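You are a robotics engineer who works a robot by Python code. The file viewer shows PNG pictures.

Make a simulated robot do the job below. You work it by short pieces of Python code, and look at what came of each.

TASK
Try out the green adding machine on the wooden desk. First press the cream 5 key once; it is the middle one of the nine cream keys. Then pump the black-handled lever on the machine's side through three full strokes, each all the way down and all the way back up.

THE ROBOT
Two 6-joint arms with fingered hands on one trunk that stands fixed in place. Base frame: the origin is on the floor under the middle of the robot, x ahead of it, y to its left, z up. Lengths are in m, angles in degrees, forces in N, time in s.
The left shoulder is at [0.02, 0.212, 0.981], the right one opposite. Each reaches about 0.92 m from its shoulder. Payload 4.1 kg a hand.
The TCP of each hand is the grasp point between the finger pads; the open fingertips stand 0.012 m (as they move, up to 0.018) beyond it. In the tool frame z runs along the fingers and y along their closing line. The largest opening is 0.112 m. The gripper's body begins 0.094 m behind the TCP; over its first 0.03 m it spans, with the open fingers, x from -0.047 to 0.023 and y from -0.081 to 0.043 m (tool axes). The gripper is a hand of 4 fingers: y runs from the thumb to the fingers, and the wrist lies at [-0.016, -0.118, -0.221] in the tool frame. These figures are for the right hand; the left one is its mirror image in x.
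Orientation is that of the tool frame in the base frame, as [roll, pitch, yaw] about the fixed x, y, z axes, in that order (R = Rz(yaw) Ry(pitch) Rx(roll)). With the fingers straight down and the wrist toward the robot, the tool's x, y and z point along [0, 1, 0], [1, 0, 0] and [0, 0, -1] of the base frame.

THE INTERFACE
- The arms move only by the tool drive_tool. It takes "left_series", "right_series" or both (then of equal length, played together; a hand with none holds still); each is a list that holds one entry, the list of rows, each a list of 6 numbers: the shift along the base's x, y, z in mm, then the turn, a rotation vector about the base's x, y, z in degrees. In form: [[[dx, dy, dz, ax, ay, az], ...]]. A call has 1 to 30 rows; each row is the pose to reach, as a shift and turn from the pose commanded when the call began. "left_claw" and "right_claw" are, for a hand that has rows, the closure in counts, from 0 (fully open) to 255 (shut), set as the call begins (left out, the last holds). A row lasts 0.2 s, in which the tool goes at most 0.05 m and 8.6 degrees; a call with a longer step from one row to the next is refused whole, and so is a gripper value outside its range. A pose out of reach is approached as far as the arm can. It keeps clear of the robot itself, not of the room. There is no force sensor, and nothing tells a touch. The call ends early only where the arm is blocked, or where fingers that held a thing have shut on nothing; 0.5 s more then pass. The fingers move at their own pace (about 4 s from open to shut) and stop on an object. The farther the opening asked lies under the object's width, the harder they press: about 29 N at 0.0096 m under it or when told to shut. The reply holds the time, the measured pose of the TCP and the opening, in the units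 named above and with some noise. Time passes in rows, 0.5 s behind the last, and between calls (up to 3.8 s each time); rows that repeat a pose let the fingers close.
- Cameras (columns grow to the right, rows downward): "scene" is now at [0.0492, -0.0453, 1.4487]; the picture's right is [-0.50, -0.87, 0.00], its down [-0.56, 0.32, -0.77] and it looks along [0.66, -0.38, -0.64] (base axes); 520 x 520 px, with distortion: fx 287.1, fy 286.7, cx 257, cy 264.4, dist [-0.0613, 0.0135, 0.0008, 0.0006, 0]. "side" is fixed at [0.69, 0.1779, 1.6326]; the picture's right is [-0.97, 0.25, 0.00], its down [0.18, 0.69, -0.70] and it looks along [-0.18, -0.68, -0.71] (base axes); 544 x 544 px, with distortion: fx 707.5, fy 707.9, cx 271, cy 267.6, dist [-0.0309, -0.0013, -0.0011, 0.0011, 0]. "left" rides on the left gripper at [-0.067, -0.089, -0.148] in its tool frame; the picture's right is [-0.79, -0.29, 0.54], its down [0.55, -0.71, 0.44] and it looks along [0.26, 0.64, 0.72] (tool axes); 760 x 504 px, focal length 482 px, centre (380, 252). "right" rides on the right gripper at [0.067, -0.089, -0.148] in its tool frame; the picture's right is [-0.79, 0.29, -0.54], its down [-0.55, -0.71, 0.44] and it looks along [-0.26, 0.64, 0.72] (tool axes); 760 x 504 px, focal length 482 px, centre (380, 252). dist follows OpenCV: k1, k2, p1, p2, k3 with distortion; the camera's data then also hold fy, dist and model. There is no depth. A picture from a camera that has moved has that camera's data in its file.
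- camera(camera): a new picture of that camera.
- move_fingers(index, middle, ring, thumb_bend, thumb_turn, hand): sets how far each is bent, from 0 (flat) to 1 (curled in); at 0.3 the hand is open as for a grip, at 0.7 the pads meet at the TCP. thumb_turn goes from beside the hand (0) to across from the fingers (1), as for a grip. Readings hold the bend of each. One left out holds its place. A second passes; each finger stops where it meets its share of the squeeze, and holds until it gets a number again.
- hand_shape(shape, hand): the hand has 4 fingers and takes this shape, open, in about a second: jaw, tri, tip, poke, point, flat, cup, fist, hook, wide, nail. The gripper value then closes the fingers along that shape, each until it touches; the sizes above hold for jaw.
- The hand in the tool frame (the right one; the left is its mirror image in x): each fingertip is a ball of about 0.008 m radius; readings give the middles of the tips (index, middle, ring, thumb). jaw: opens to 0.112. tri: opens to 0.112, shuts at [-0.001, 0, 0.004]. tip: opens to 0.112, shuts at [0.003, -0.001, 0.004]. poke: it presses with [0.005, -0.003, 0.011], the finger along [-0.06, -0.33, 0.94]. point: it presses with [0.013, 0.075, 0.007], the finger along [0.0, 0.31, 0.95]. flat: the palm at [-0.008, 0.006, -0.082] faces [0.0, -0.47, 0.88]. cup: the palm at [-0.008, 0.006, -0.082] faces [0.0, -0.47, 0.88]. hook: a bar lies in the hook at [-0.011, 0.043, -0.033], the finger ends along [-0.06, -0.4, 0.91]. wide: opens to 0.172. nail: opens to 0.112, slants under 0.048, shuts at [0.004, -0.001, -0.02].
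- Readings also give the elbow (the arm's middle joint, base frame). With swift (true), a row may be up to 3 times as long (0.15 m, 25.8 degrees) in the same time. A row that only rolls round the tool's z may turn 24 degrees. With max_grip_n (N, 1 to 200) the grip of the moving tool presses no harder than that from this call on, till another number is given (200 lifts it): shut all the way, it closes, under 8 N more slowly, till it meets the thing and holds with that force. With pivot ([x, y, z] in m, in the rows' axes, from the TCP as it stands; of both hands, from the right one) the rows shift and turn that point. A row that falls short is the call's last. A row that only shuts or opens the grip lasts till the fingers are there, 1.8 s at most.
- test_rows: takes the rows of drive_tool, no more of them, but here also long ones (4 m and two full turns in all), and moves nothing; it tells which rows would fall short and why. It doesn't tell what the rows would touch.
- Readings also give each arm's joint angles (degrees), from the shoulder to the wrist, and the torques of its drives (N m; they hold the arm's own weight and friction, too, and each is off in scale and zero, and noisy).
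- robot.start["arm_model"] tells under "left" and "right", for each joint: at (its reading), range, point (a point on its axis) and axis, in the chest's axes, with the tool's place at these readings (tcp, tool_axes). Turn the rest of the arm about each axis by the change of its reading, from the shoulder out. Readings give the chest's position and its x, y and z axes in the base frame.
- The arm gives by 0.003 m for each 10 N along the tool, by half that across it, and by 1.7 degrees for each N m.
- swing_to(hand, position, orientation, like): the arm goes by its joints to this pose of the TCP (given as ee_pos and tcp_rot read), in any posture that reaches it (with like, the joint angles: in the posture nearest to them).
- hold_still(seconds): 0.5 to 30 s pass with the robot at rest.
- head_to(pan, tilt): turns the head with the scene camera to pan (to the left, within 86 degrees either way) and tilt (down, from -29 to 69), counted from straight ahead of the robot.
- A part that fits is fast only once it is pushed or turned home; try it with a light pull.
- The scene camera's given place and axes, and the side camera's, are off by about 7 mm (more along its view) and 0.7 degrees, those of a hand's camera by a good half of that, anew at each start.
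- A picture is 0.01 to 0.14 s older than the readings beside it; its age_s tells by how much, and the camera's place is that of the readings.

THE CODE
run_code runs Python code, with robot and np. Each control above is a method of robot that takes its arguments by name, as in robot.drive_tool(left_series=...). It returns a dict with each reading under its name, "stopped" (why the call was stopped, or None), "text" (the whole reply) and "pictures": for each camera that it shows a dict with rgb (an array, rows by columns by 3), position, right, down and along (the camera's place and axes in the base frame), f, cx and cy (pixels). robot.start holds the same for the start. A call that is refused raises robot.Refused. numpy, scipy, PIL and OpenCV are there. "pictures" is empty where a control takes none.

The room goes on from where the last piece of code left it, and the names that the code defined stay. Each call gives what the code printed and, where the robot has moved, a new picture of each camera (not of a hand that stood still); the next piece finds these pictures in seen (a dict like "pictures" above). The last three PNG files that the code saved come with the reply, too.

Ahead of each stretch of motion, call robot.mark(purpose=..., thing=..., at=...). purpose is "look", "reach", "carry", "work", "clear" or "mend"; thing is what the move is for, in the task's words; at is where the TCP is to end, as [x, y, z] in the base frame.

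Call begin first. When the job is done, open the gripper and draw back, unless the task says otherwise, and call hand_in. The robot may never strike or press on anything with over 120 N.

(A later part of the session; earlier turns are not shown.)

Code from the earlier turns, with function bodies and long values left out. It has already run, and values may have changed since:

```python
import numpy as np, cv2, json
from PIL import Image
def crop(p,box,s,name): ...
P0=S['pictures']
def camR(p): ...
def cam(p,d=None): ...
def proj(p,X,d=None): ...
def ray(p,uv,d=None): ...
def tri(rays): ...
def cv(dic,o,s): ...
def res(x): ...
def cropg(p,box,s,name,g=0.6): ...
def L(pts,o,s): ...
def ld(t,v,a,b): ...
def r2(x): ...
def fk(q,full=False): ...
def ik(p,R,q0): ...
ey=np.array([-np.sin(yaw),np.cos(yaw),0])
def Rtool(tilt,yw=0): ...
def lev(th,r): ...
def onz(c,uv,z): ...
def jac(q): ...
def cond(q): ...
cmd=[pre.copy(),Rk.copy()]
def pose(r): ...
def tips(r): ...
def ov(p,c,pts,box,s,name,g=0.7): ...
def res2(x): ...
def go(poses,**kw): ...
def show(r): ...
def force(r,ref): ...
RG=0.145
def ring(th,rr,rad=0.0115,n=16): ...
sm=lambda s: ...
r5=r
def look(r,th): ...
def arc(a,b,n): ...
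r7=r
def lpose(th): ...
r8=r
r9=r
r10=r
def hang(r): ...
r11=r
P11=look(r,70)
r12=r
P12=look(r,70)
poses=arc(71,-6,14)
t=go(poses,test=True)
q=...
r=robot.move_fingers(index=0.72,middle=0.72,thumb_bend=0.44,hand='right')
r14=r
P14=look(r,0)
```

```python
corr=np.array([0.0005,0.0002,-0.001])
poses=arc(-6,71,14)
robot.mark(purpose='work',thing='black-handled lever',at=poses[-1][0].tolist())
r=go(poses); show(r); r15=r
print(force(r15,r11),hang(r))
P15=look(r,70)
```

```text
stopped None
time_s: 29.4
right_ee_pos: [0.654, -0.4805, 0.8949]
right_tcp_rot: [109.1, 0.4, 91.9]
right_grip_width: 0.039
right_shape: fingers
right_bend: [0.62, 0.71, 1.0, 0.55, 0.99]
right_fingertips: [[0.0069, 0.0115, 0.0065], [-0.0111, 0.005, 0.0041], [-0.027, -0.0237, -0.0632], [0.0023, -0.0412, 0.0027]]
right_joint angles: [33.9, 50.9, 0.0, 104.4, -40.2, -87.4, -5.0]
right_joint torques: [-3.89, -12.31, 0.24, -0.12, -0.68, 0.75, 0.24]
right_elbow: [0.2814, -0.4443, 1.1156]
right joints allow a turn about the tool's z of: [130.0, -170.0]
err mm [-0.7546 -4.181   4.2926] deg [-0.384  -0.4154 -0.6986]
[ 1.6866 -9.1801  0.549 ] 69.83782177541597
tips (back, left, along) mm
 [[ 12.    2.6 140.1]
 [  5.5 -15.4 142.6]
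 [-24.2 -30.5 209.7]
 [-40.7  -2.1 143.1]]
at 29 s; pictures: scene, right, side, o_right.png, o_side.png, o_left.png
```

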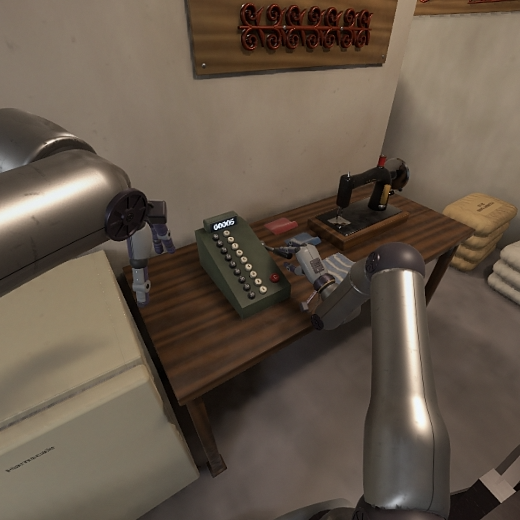

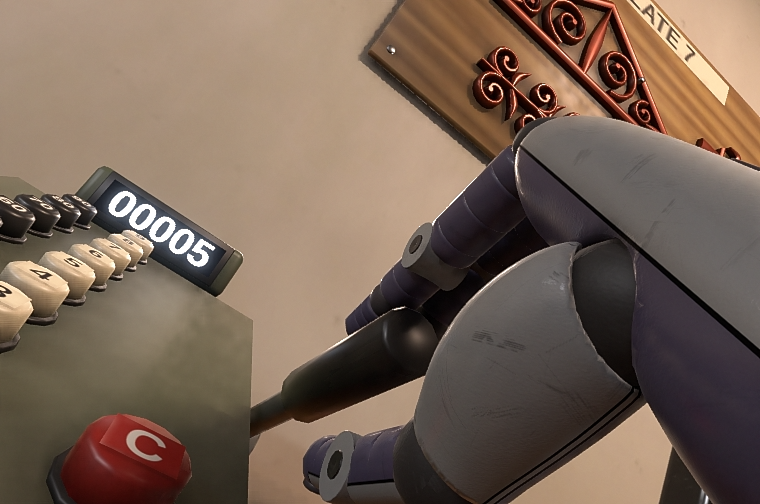

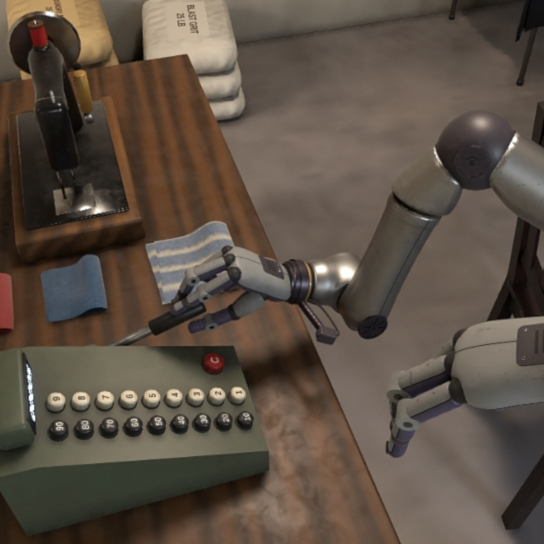

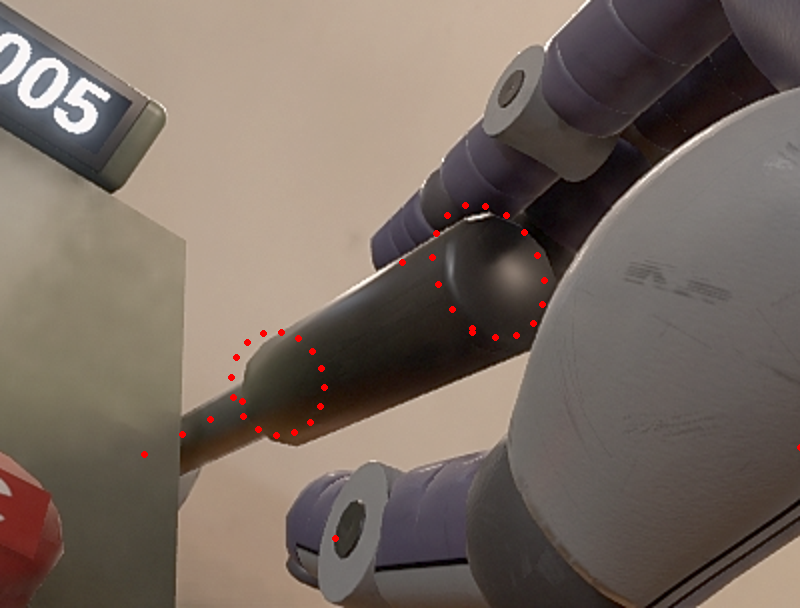

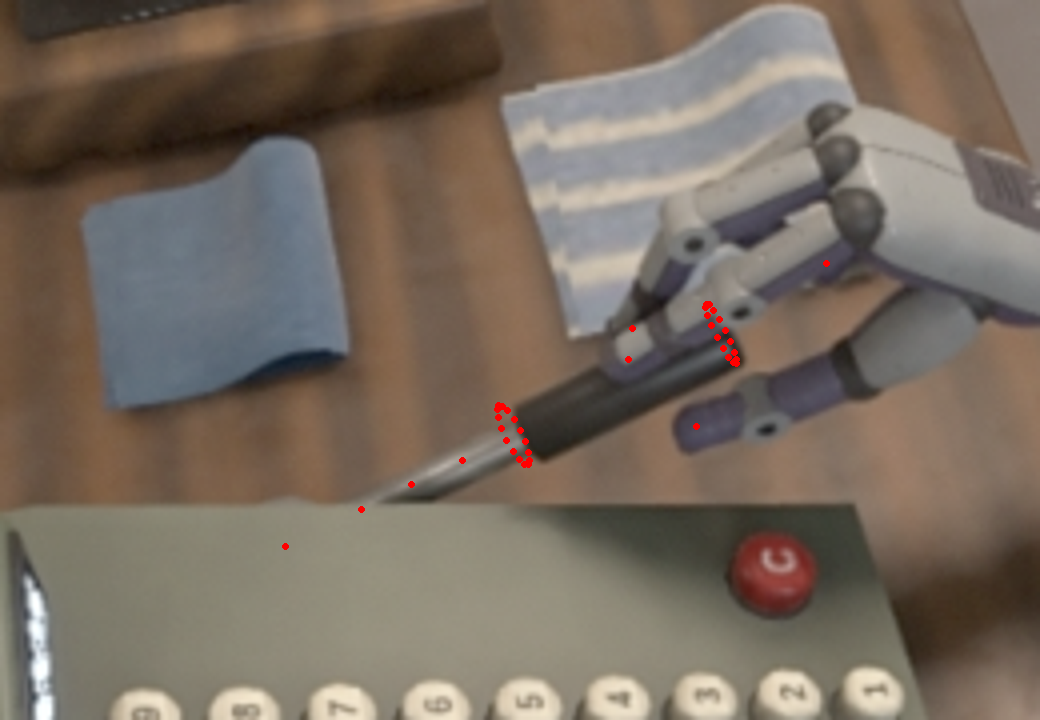

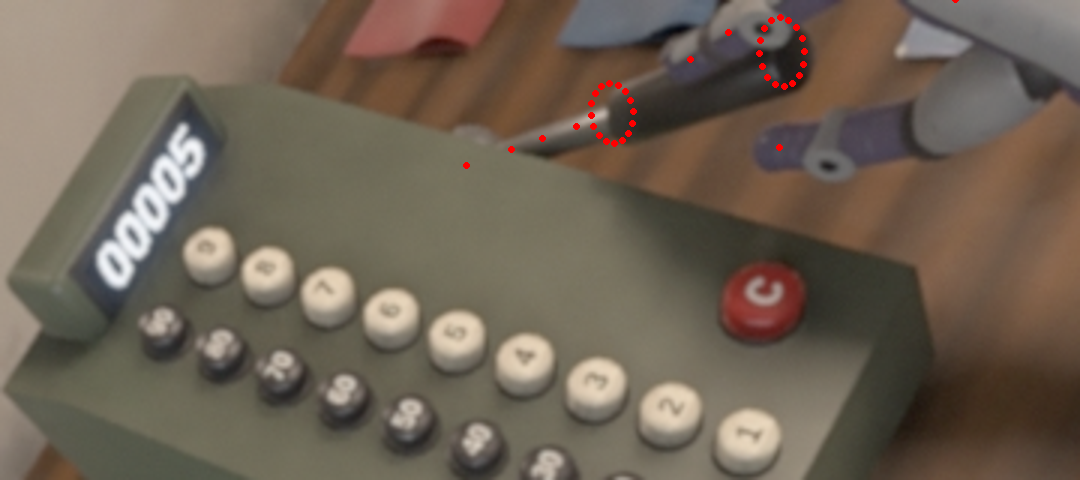

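```python
def lpose(th):
    return lev(th,RG)+(0.0012+0.0020*np.clip(th/40,0,1))*ey+corr,Rtool(35+0.5*max(th,0))
poses=arc(71,-5.5,14)
robot.mark(purpose='work',thing='black-handled lever',at=poses[-1][0].tolist())
r=go(poses); show(r); r16=r
print(force(r16,r5),hang(r))
P16=look(r,0)
im=Image.new('RGB',(1500,1000))
for i,P in enumerate((P0,P14,P16)): im.paste(cropg(P['side'],(55,300,105,350),10,None),(500*i,0))
for i,P in enumerate((P11,P12,P15)): im.paste(cropg(P['side'],(125,300,175,350),10,None),(500*i,500))
im.save('cmp.png')
```

```text
stopped None
time_s: 32.7
right_ee_pos: [0.8043, -0.4675, 0.9884]
right_tcp_rot: [145.2, -0.2, 92.9]
right_grip_width: 0.0382
right_shape: fingers
right_bend: [0.65, 0.72, 1.0, 0.55, 0.99]
right_fingertips: [[0.0069, 0.0106, 0.0062], [-0.0111, 0.0003, 0.0026], [-0.027, -0.0237, -0.0632], [0.0034, -0.0419, 0.0031]]
right_joint angles: [21.5, 49.9, 0.0, 59.6, -87.7, -16.9, 60.9]
right_joint torques: [-5.27, -19.9, 0.3, -9.67, 0.26, -0.88, 0.11]
right_elbow: [0.3069, -0.39, 1.1386]
right joints allow a turn about the tool's z of: [0.0, -10.0]
err mm [-1.2289  0.4708  0.6676] deg [0.1902 0.2094 0.3003]
[-4.6078  1.3528 -0.1511] -5.237445264393767
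tips (back, left, along) mm
 [[ 25.4   8.9 145. ]
 [ 15.   -9.2 142. ]
 [-42.2 -25.5 182.3]
 [-19.5   5.2 117.6]]
at 33 s; pictures: scene, right, side, o_side.png, o_left.png, cmp.png
```

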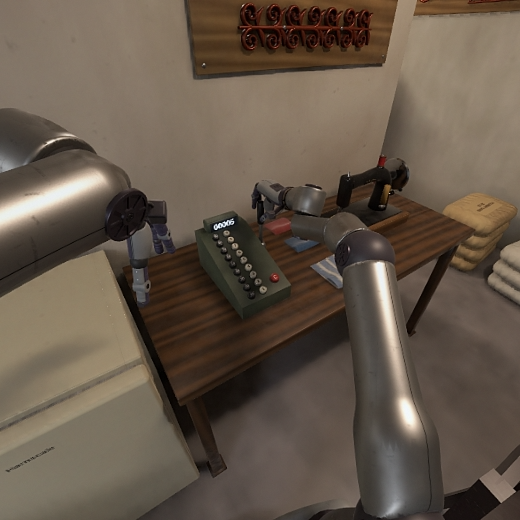

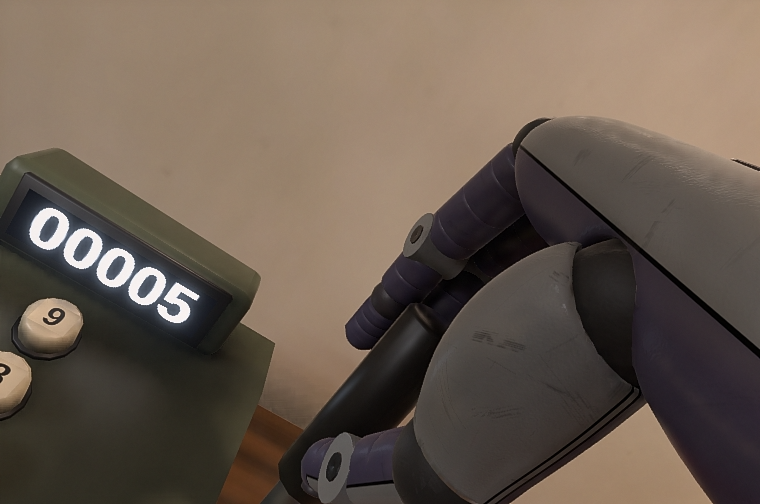

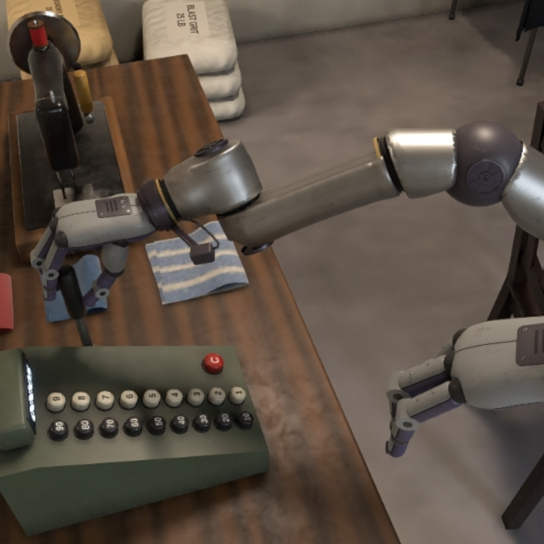

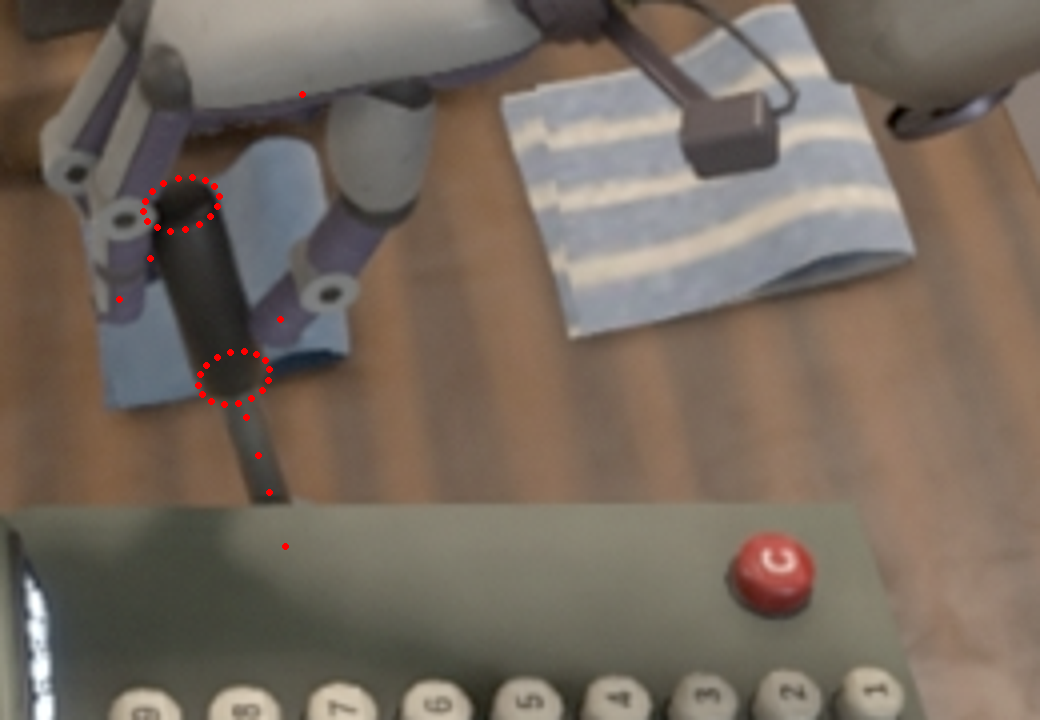

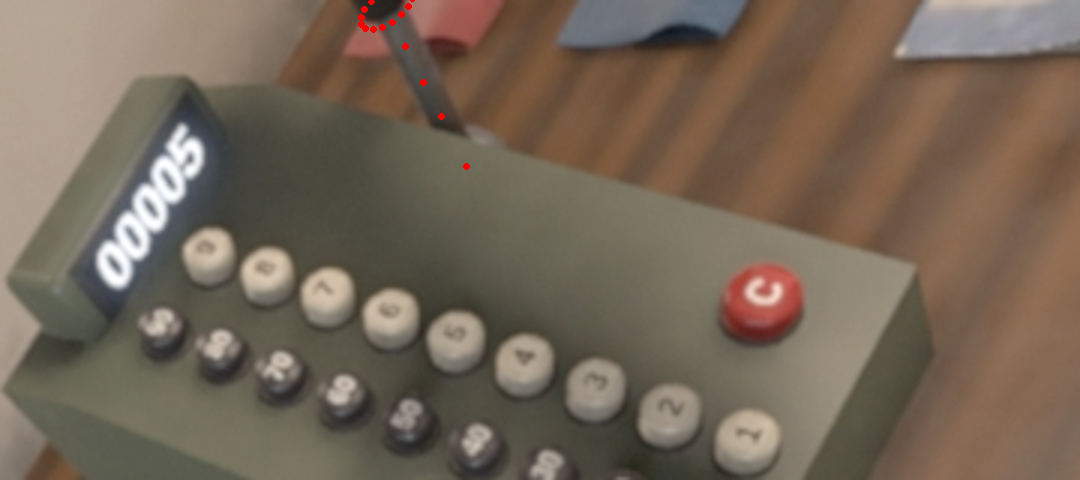

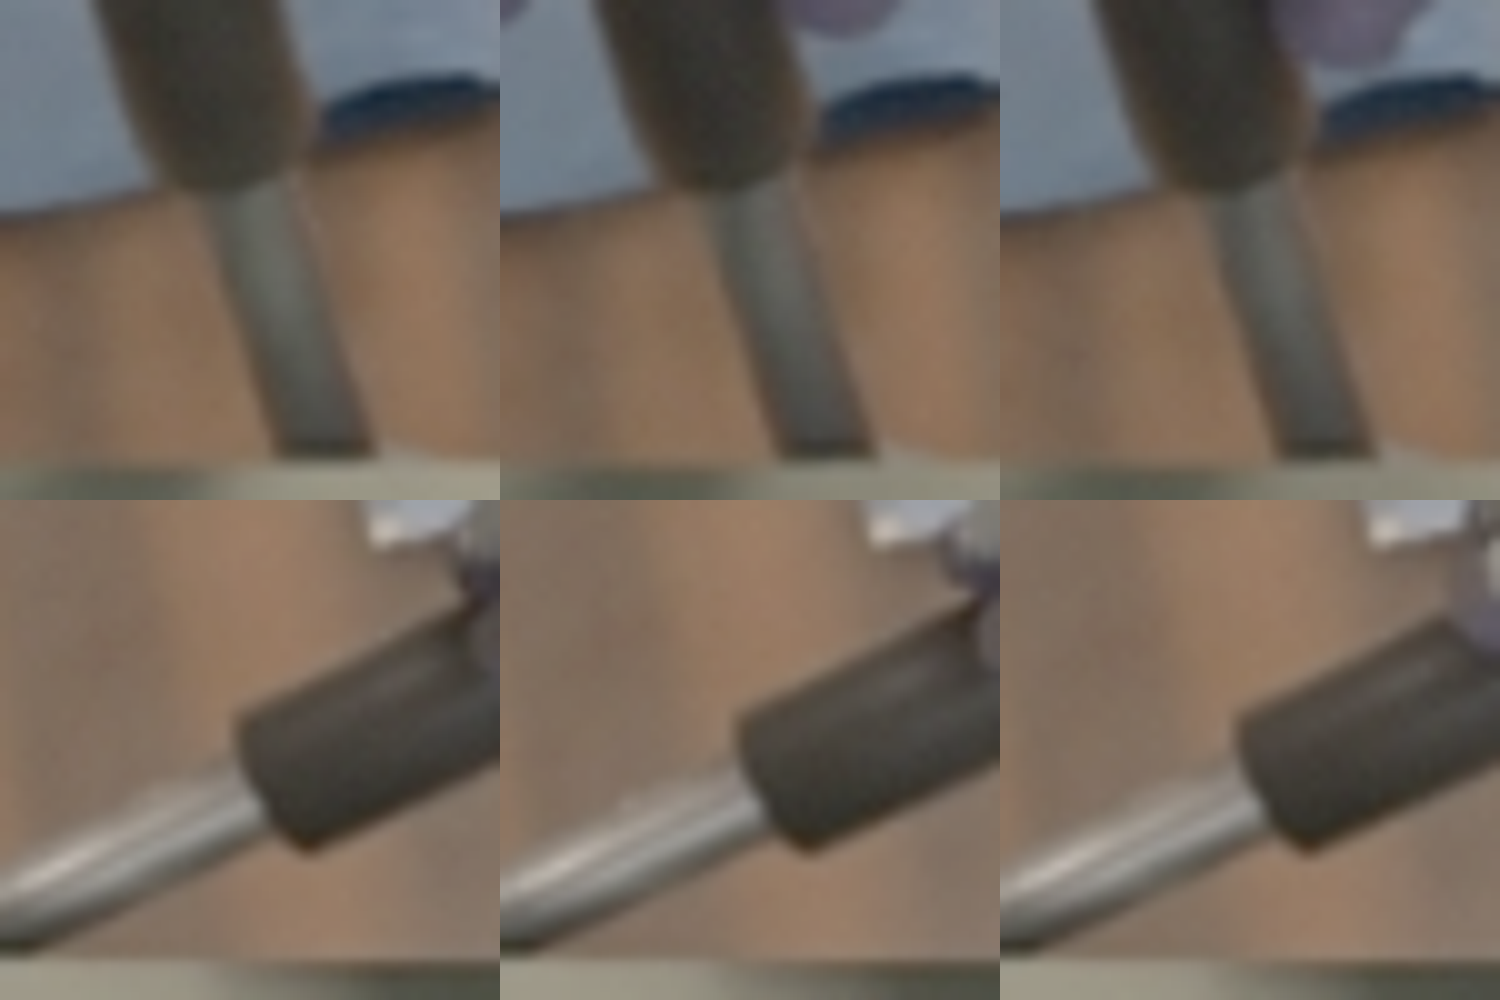

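```python
robot.mark(purpose='mend',thing='black-handled lever',at=cmd[0].tolist())
r=robot.move_fingers(index=0.72,hand='right'); show(r)
def lpose(th):
    return lev(th,RG)+(0.0012+0.0010*np.clip(th/40,0,1))*ey+corr,Rtool(35+0.5*max(th,0))
poses=arc(-5.5,70.5,14)
robot.mark(purpose='work',thing='black-handled lever',at=poses[-1][0].tolist())
r=go(poses); show(r); r17=r
print(force(r17,r11),hang(r))
P17=look(r,70)
im=Image.new('RGB',(1500,500))
for i,P in enumerate((P12,P15,P17)): im.paste(cropg(P['side'],(125,300,175,350),10,None),(500*i,0))
im.save('cmp.png')
```

```text
stopped None
time_s: 34.0
right_ee_pos: [0.8045, -0.4676, 0.9883]
right_tcp_rot: [145.2, -0.2, 92.9]
right_grip_width: 0.0398
right_shape: fingers
right_bend: [0.64, 0.72, 1.0, 0.54, 1.0]
right_fingertips: [[0.0073, 0.0114, 0.0062], [-0.0111, 0.0003, 0.0026], [-0.027, -0.0237, -0.0632], [0.0005, -0.0417, 0.0016]]
right_joint angles: [21.5, 50.0, 0.0, 59.6, -87.7, -16.9, 60.8]
right_joint torques: [-5.5, -20.96, 0.17, -9.44, 0.27, -1.01, 0.19]
right_elbow: [0.3069, -0.39, 1.1386]
err mm [-1.0289  0.3708  0.5676] deg [0.1902 0.2094 0.3003]
stopped None
time_s: 37.3
right_ee_pos: [0.6542, -0.4757, 0.8982]
right_tcp_rot: [109.0, 0.2, 92.4]
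right_grip_width: 0.0433
right_shape: fingers
right_bend: [0.61, 0.62, 1.0, 0.52, 0.99]
right_fingertips: [[0.0068, 0.0169, 0.0071], [-0.0101, 0.0146, 0.0088], [-0.027, -0.0237, -0.0632], [0.0014, -0.0413, 0.0031]]
right_joint angles: [33.6, 50.7, 0.0, 104.8, -40.3, -87.5, -4.9]
right_joint torques: [-3.83, -12.3, 0.21, -0.22, -0.62, 0.78, 0.26]
right_elbow: [0.2783, -0.4446, 1.1152]
right joints allow a turn about the tool's z of: [140.0, -170.0]
err mm [-0.8579 -1.8974  6.398 ] deg [-0.1671 -0.758  -0.1987]
[ 1.3663 -8.9197  0.6205] 68.57673972937842
tips (back, left, along) mm
 [[ 20.7   7.3 140.4]
 [ 18.4  -9.6 138.8]
 [-21.1 -26.2 210.1]
 [-37.6   1.8 143.4]]
at 37 s; pictures: scene, right, side, o_side.png, o_left.png, cmp.png
```

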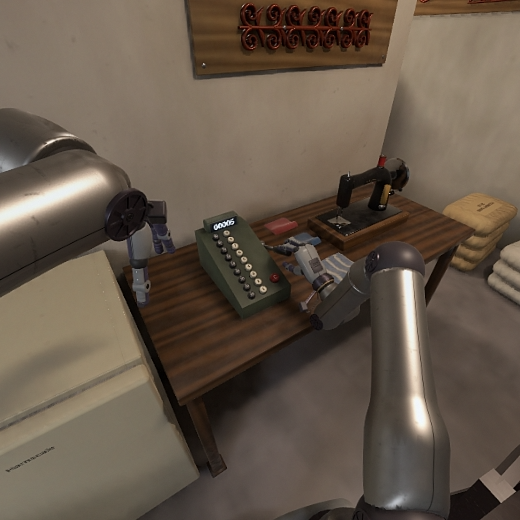

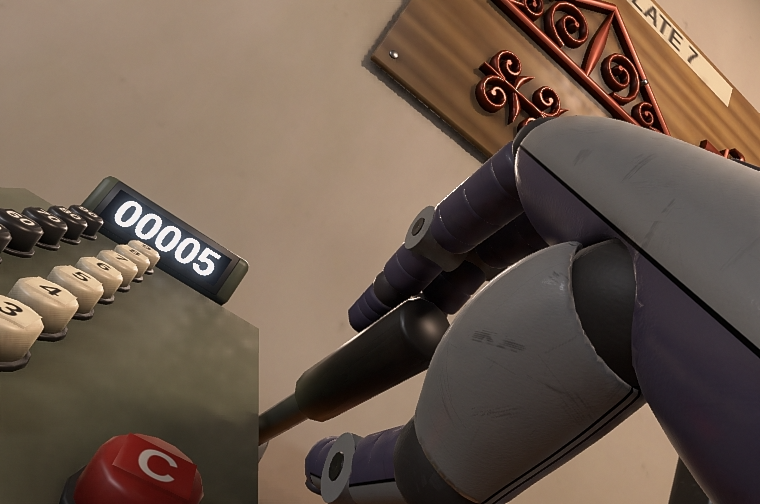

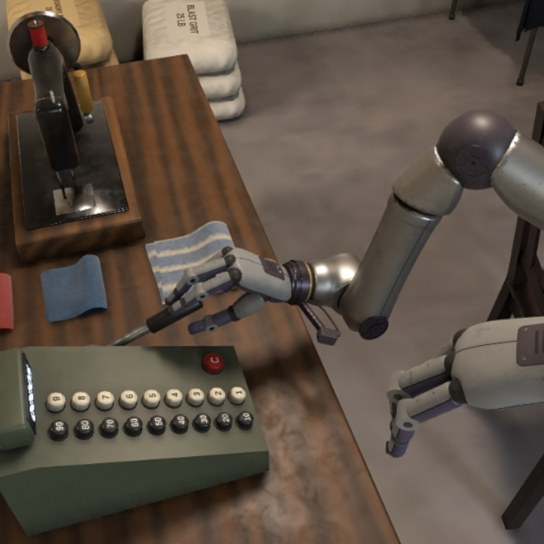

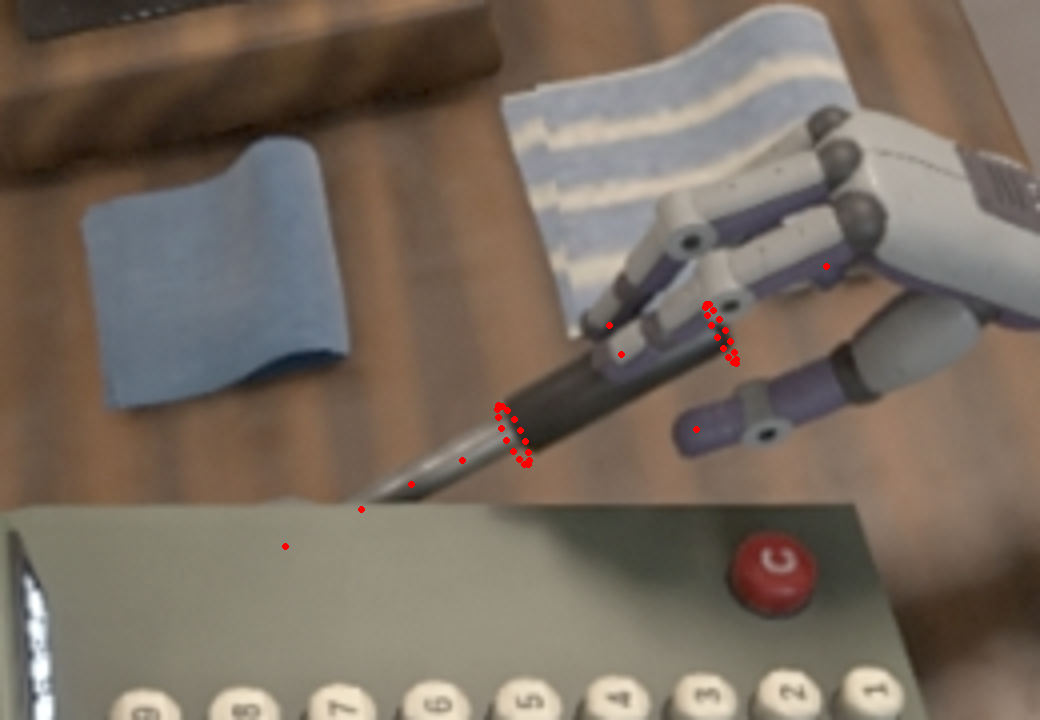

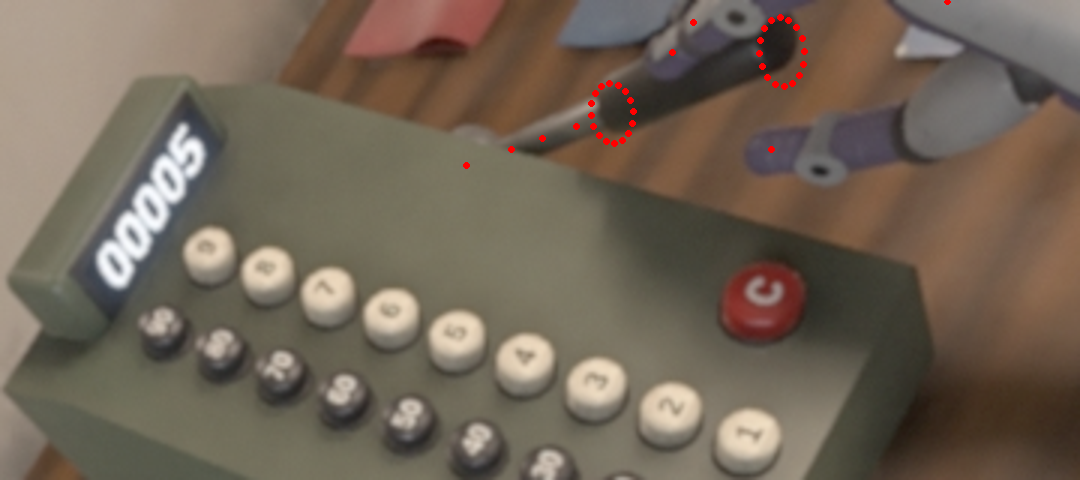

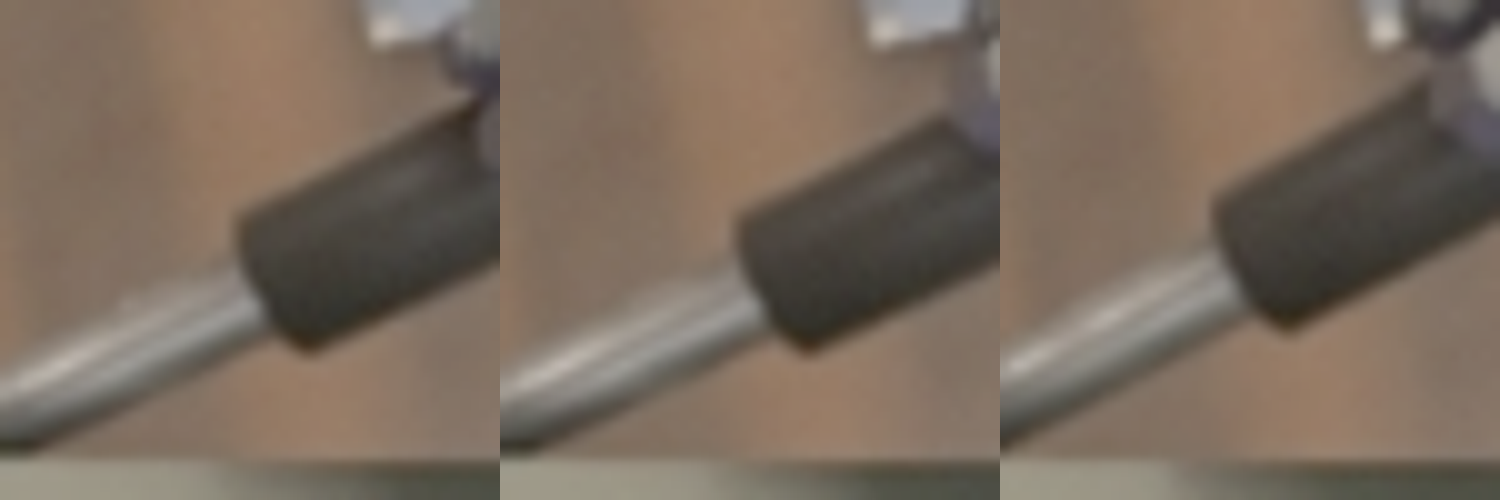

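```python
def lpose(th):
    return lev(th,RG)+(0.0012+0.0010*np.clip(th/40,0,1))*ey+corr,Rtool(35+0.5*np.clip(th,0,70.5))
poses=arc(70.5,76,3)
robot.mark(purpose='work',thing='black-handled lever',at=poses[-1][0].tolist())
r=go(poses); show(r); r18=r
print(force(r18,r17),hang(r))
P18=look(r,70)
im=Image.new('RGB',(1500,500))
for i,P in enumerate((P12,P15,P18)): im.paste(cropg(P['side'],(125,300,175,350),10,None),(500*i,0))
im.save('cmp.png')
```

```text
stopped None
time_s: 38.3
right_ee_pos: [0.6507, -0.4765, 0.8858]
right_tcp_rot: [108.8, 0.2, 92.4]
right_grip_width: 0.0475
right_shape: fingers
right_bend: [0.58, 0.59, 1.0, 0.51, 0.99]
right_fingertips: [[0.0079, 0.0208, 0.0069], [-0.0118, 0.0182, 0.0099], [-0.027, -0.0237, -0.0632], [0.0014, -0.0413, 0.0031]]
right_joint angles: [34.4, 52.1, 0.0, 104.7, -41.0, -88.9, -5.5]
right_joint torques: [-3.22, -11.7, 0.17, 0.1, -0.43, 0.99, 0.13]
right_elbow: [0.2811, -0.45, 1.109]
right joints allow a turn about the tool's z of: [140.0, -170.0]
err mm [-0.3522 -2.5155  7.3213] deg [-0.1584 -0.9578 -0.1983]
[0.4598 0.53   1.0455] 73.598355078395
tips (back, left, along) mm
 [[ 11.7   7.8 139.8]
 [  9.2 -11.9 136.9]
 [-34.2 -26.9 209.1]
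 [-50.4   1.2 142.4]]
at 38 s; pictures: scene, right, side, o_side.png, o_left.png, cmp.png
```

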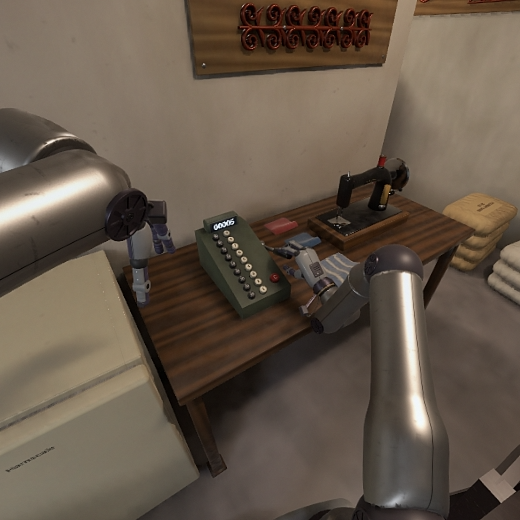

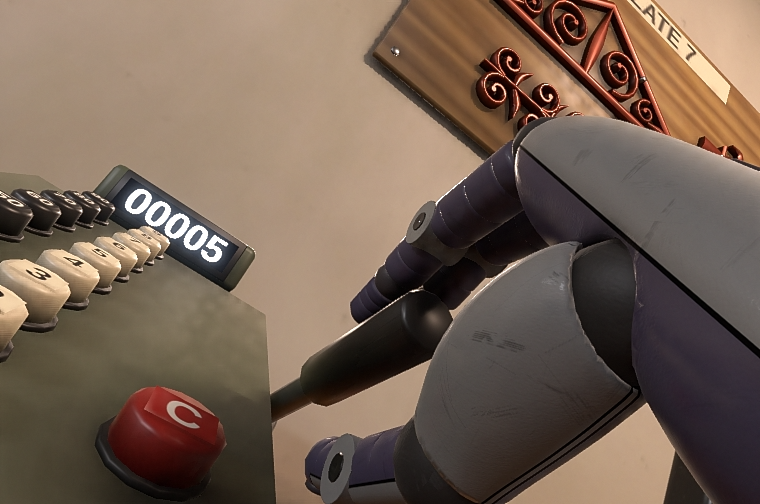

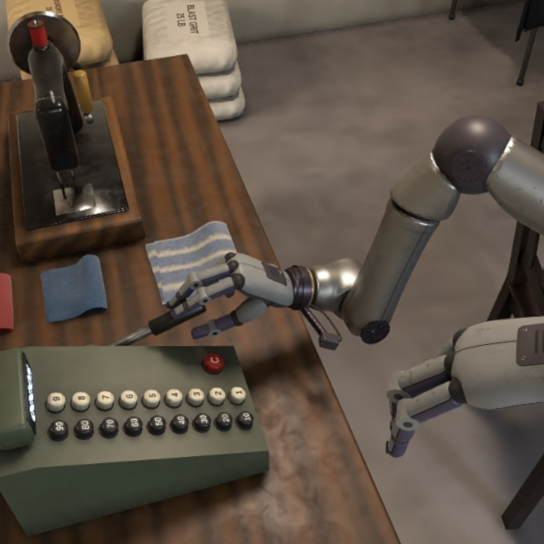

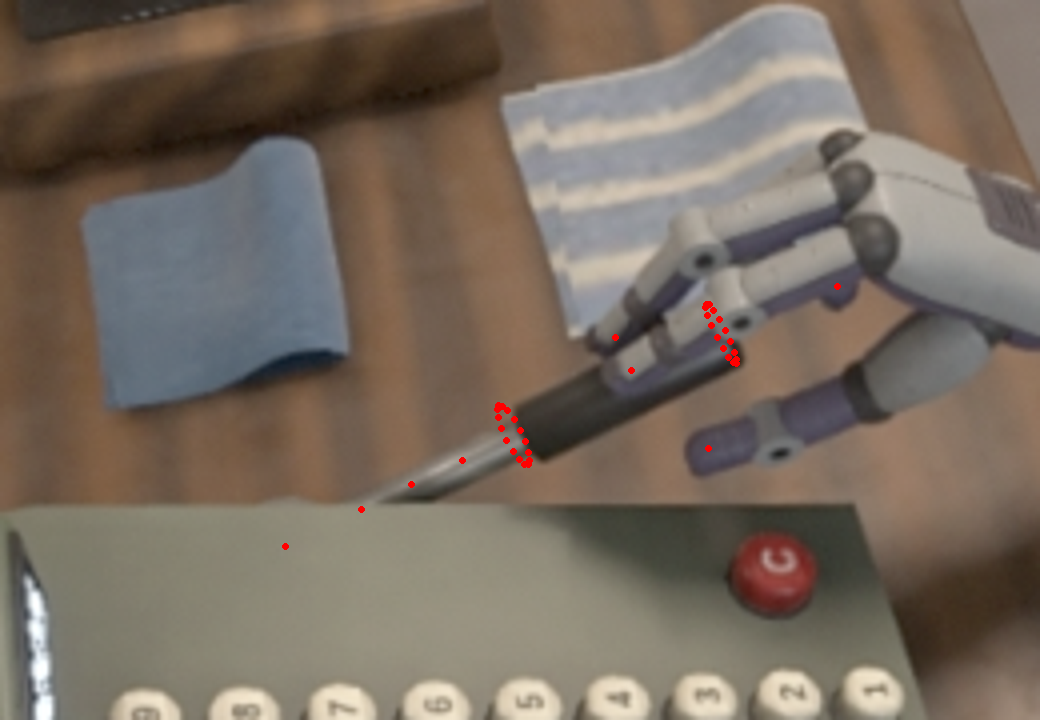

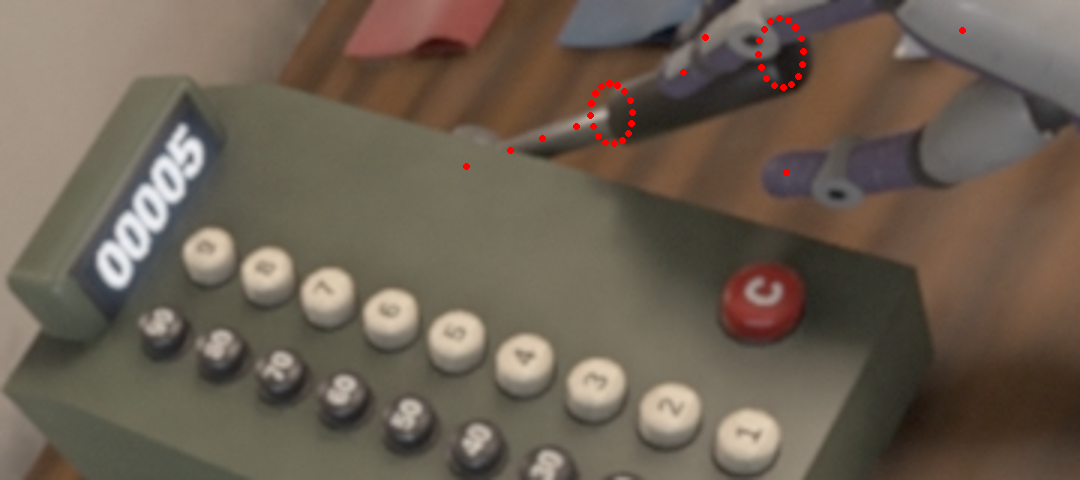

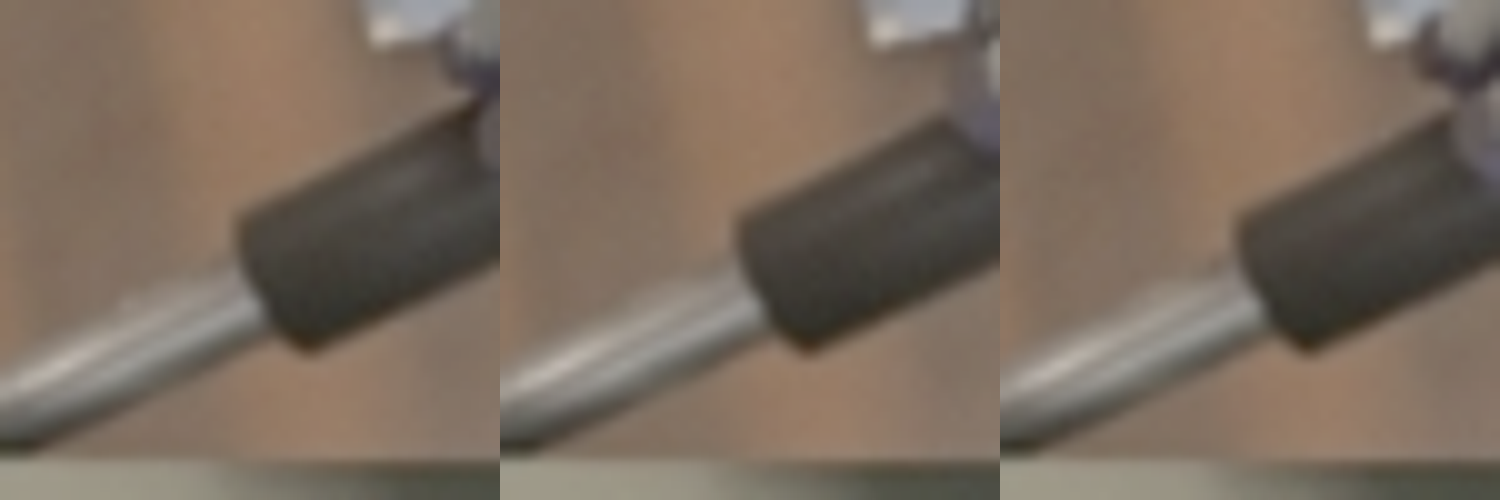

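```python
poses=arc(76,-5,14)
robot.mark(purpose='work',thing='black-handled lever',at=poses[-1][0].tolist())
r=go(poses); show(r); r19=r
P19=look(r,0)
im=Image.new('RGB',(1500,500))
for i,P in enumerate((P0,P16,P19)): im.paste(cropg(P['side'],(55,300,105,350),10,None),(500*i,0))
im.save('cmp.png')
```

```text
stopped None
time_s: 41.5
right_ee_pos: [0.8017, -0.4685, 0.9871]
right_tcp_rot: [145.1, -0.1, 92.4]
right_grip_width: 0.0477
right_shape: fingers
right_bend: [0.6, 0.7, 1.0, 0.5, 0.99]
right_fingertips: [[0.008, 0.0192, 0.0065], [-0.0107, 0.0057, 0.0052], [-0.027, -0.0237, -0.0632], [0.0011, -0.0433, 0.0029]]
right_joint angles: [21.1, 49.3, 0.0, 61.1, -83.4, -16.4, 56.9]
right_joint torques: [-5.32, -19.85, 0.28, -8.86, 0.1, -0.87, 0.18]
right_elbow: [0.3064, -0.3903, 1.145]
right joints allow a turn about the tool's z of: [0.0, -10.0]
err mm [-2.5701 -0.472  -0.7482] deg [ 0.0955  0.1043 -0.1999]
tips (back, left, along) mm
 [[ 30.1   8.9 148.4]
 [ 18.2  -9.7 141.7]
 [-45.1 -25.9 180.9]
 [-23.3   2.3 115.5]]
at 41 s; pictures: scene, right, side, o_side.png, o_left.png, cmp.png
```

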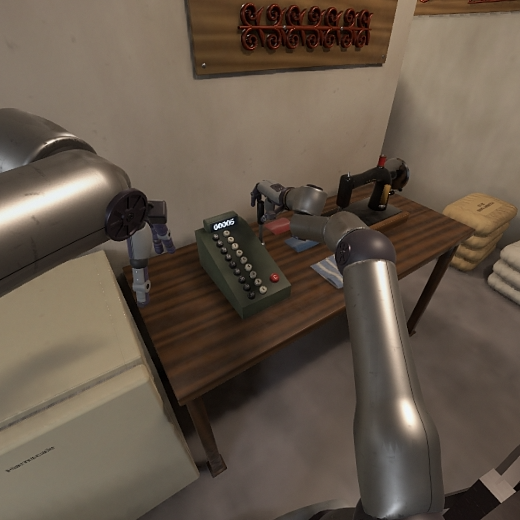

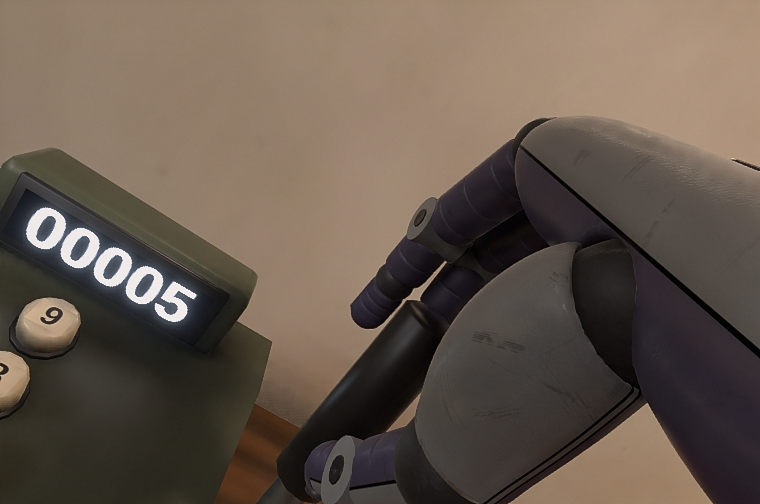

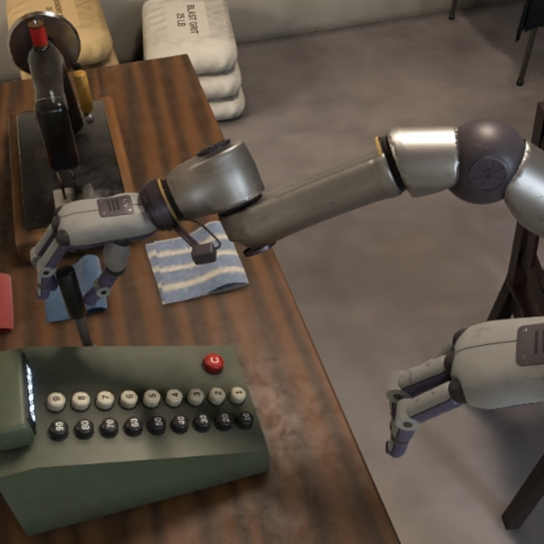

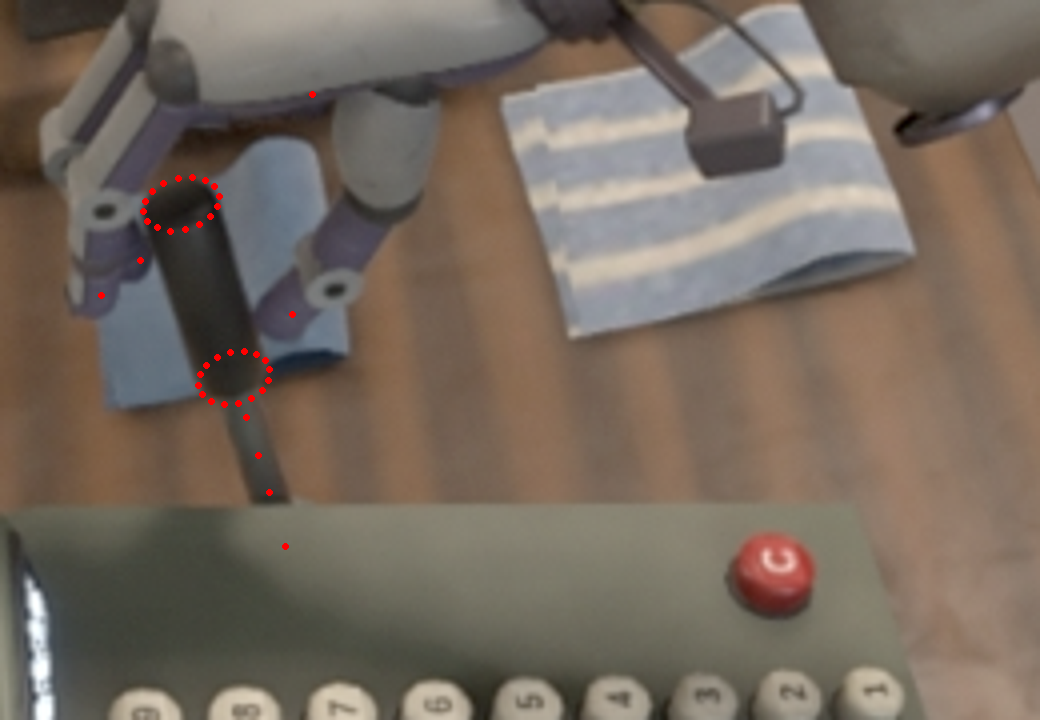

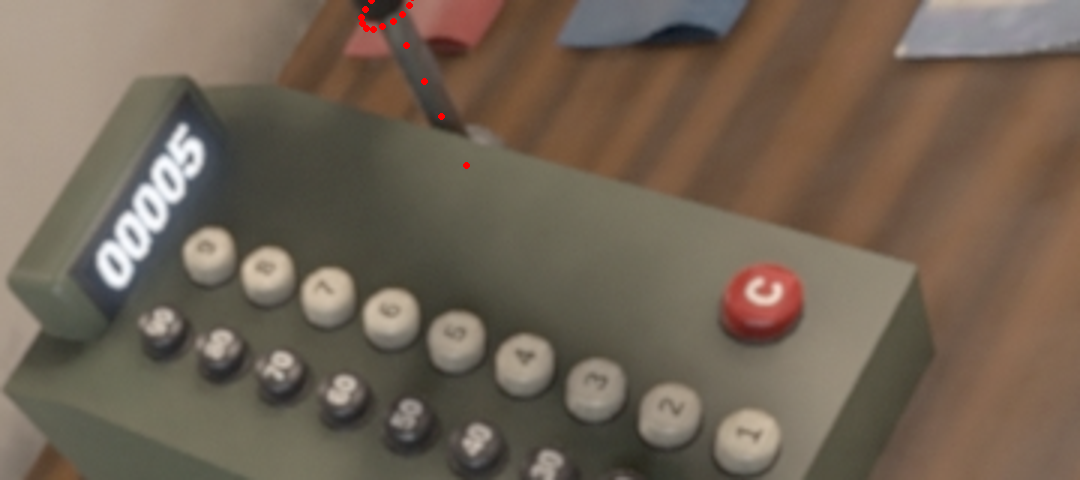

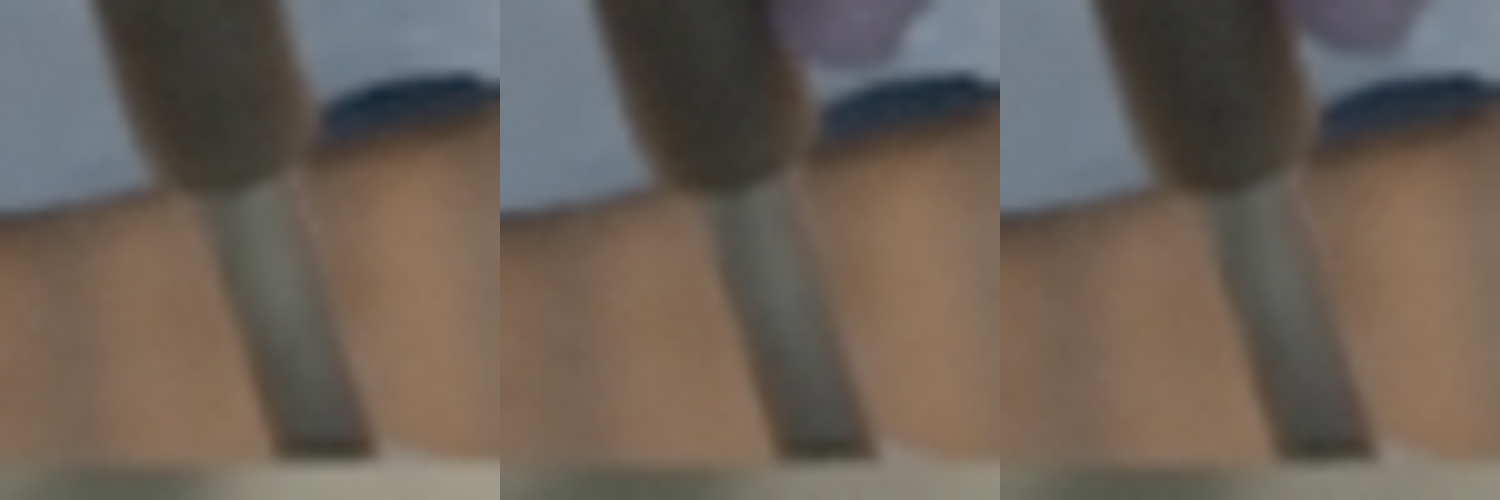

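```python
p0=cmd[0].copy(); pe=np.array([0.68,-0.474,1.11]); c1=p0+[0,0,0.075]; c2=p0+[-0.01,0,0.11]
poses=[]; N=12
for i in range(1,N+1):
    s=sm(i/N)**1.3
    poses.append(((1-s)**3*p0+3*(1-s)**2*s*c1+3*(1-s)*s*s*c2+s**3*pe,Rtool(35+5*s)))
t=go(poses,test=True); print(t['text'])
if 'every row' in t['text']:
    robot.mark(purpose='clear',thing='black-handled lever',at=pe.tolist())
    r=go(poses,right_claw=0); show(r)
    Pe={c:robot.camera(camera=c)['pictures'][c] for c in ('side','left')}
    im=Image.new('RGB',(1360,1120))
    for i,P in enumerate((P0,Pe)):
        im.paste(cropg(P['side'],(0,200,340,500),2,None,.8),(680*i,0)); im.paste(cropg(P['left'],(330,0,670,260),2,None,.8),(680*i,600))
    im.save('cmp.png')
```

```text
every row is in reach
right fingertips at the last pose, as now bent (base frame): [[0.698, -0.465, 1.118], [0.689, -0.485, 1.109], [0.622, -0.504, 1.143], [0.649, -0.474, 1.08]]
stopped None
time_s: 44.3
right_ee_pos: [0.6811, -0.4757, 1.1098]
right_tcp_rot: [140.1, 0.2, 92.3]
right_grip_width: 0.1068
right_shape: tri
right_bend: [0.3, 0.3, 0.94, 0.34, 0.97]
right_fingertips: [[0.0122, 0.0626, 0.0036], [-0.0116, 0.0636, 0.0042], [-0.0267, -0.0213, -0.0449], [-0.0001, -0.0642, 0.0019]]
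right_joint angles: [21.4, 22.3, 0.0, 90.2, -65.4, -20.4, 38.8]
right_joint torques: [-3.25, -15.26, 0.19, -9.45, -0.06, -1.18, 0.2]
right_elbow: [0.1826, -0.3845, 1.2682]
right joints allow a turn about the tool's z of: [0.0, -50.0]
err mm [ 1.1 -1.7 -0.2] deg [-0.2041  0.0914 -0.3002]
at 44 s; pictures: scene, right, side, cmp.png
```

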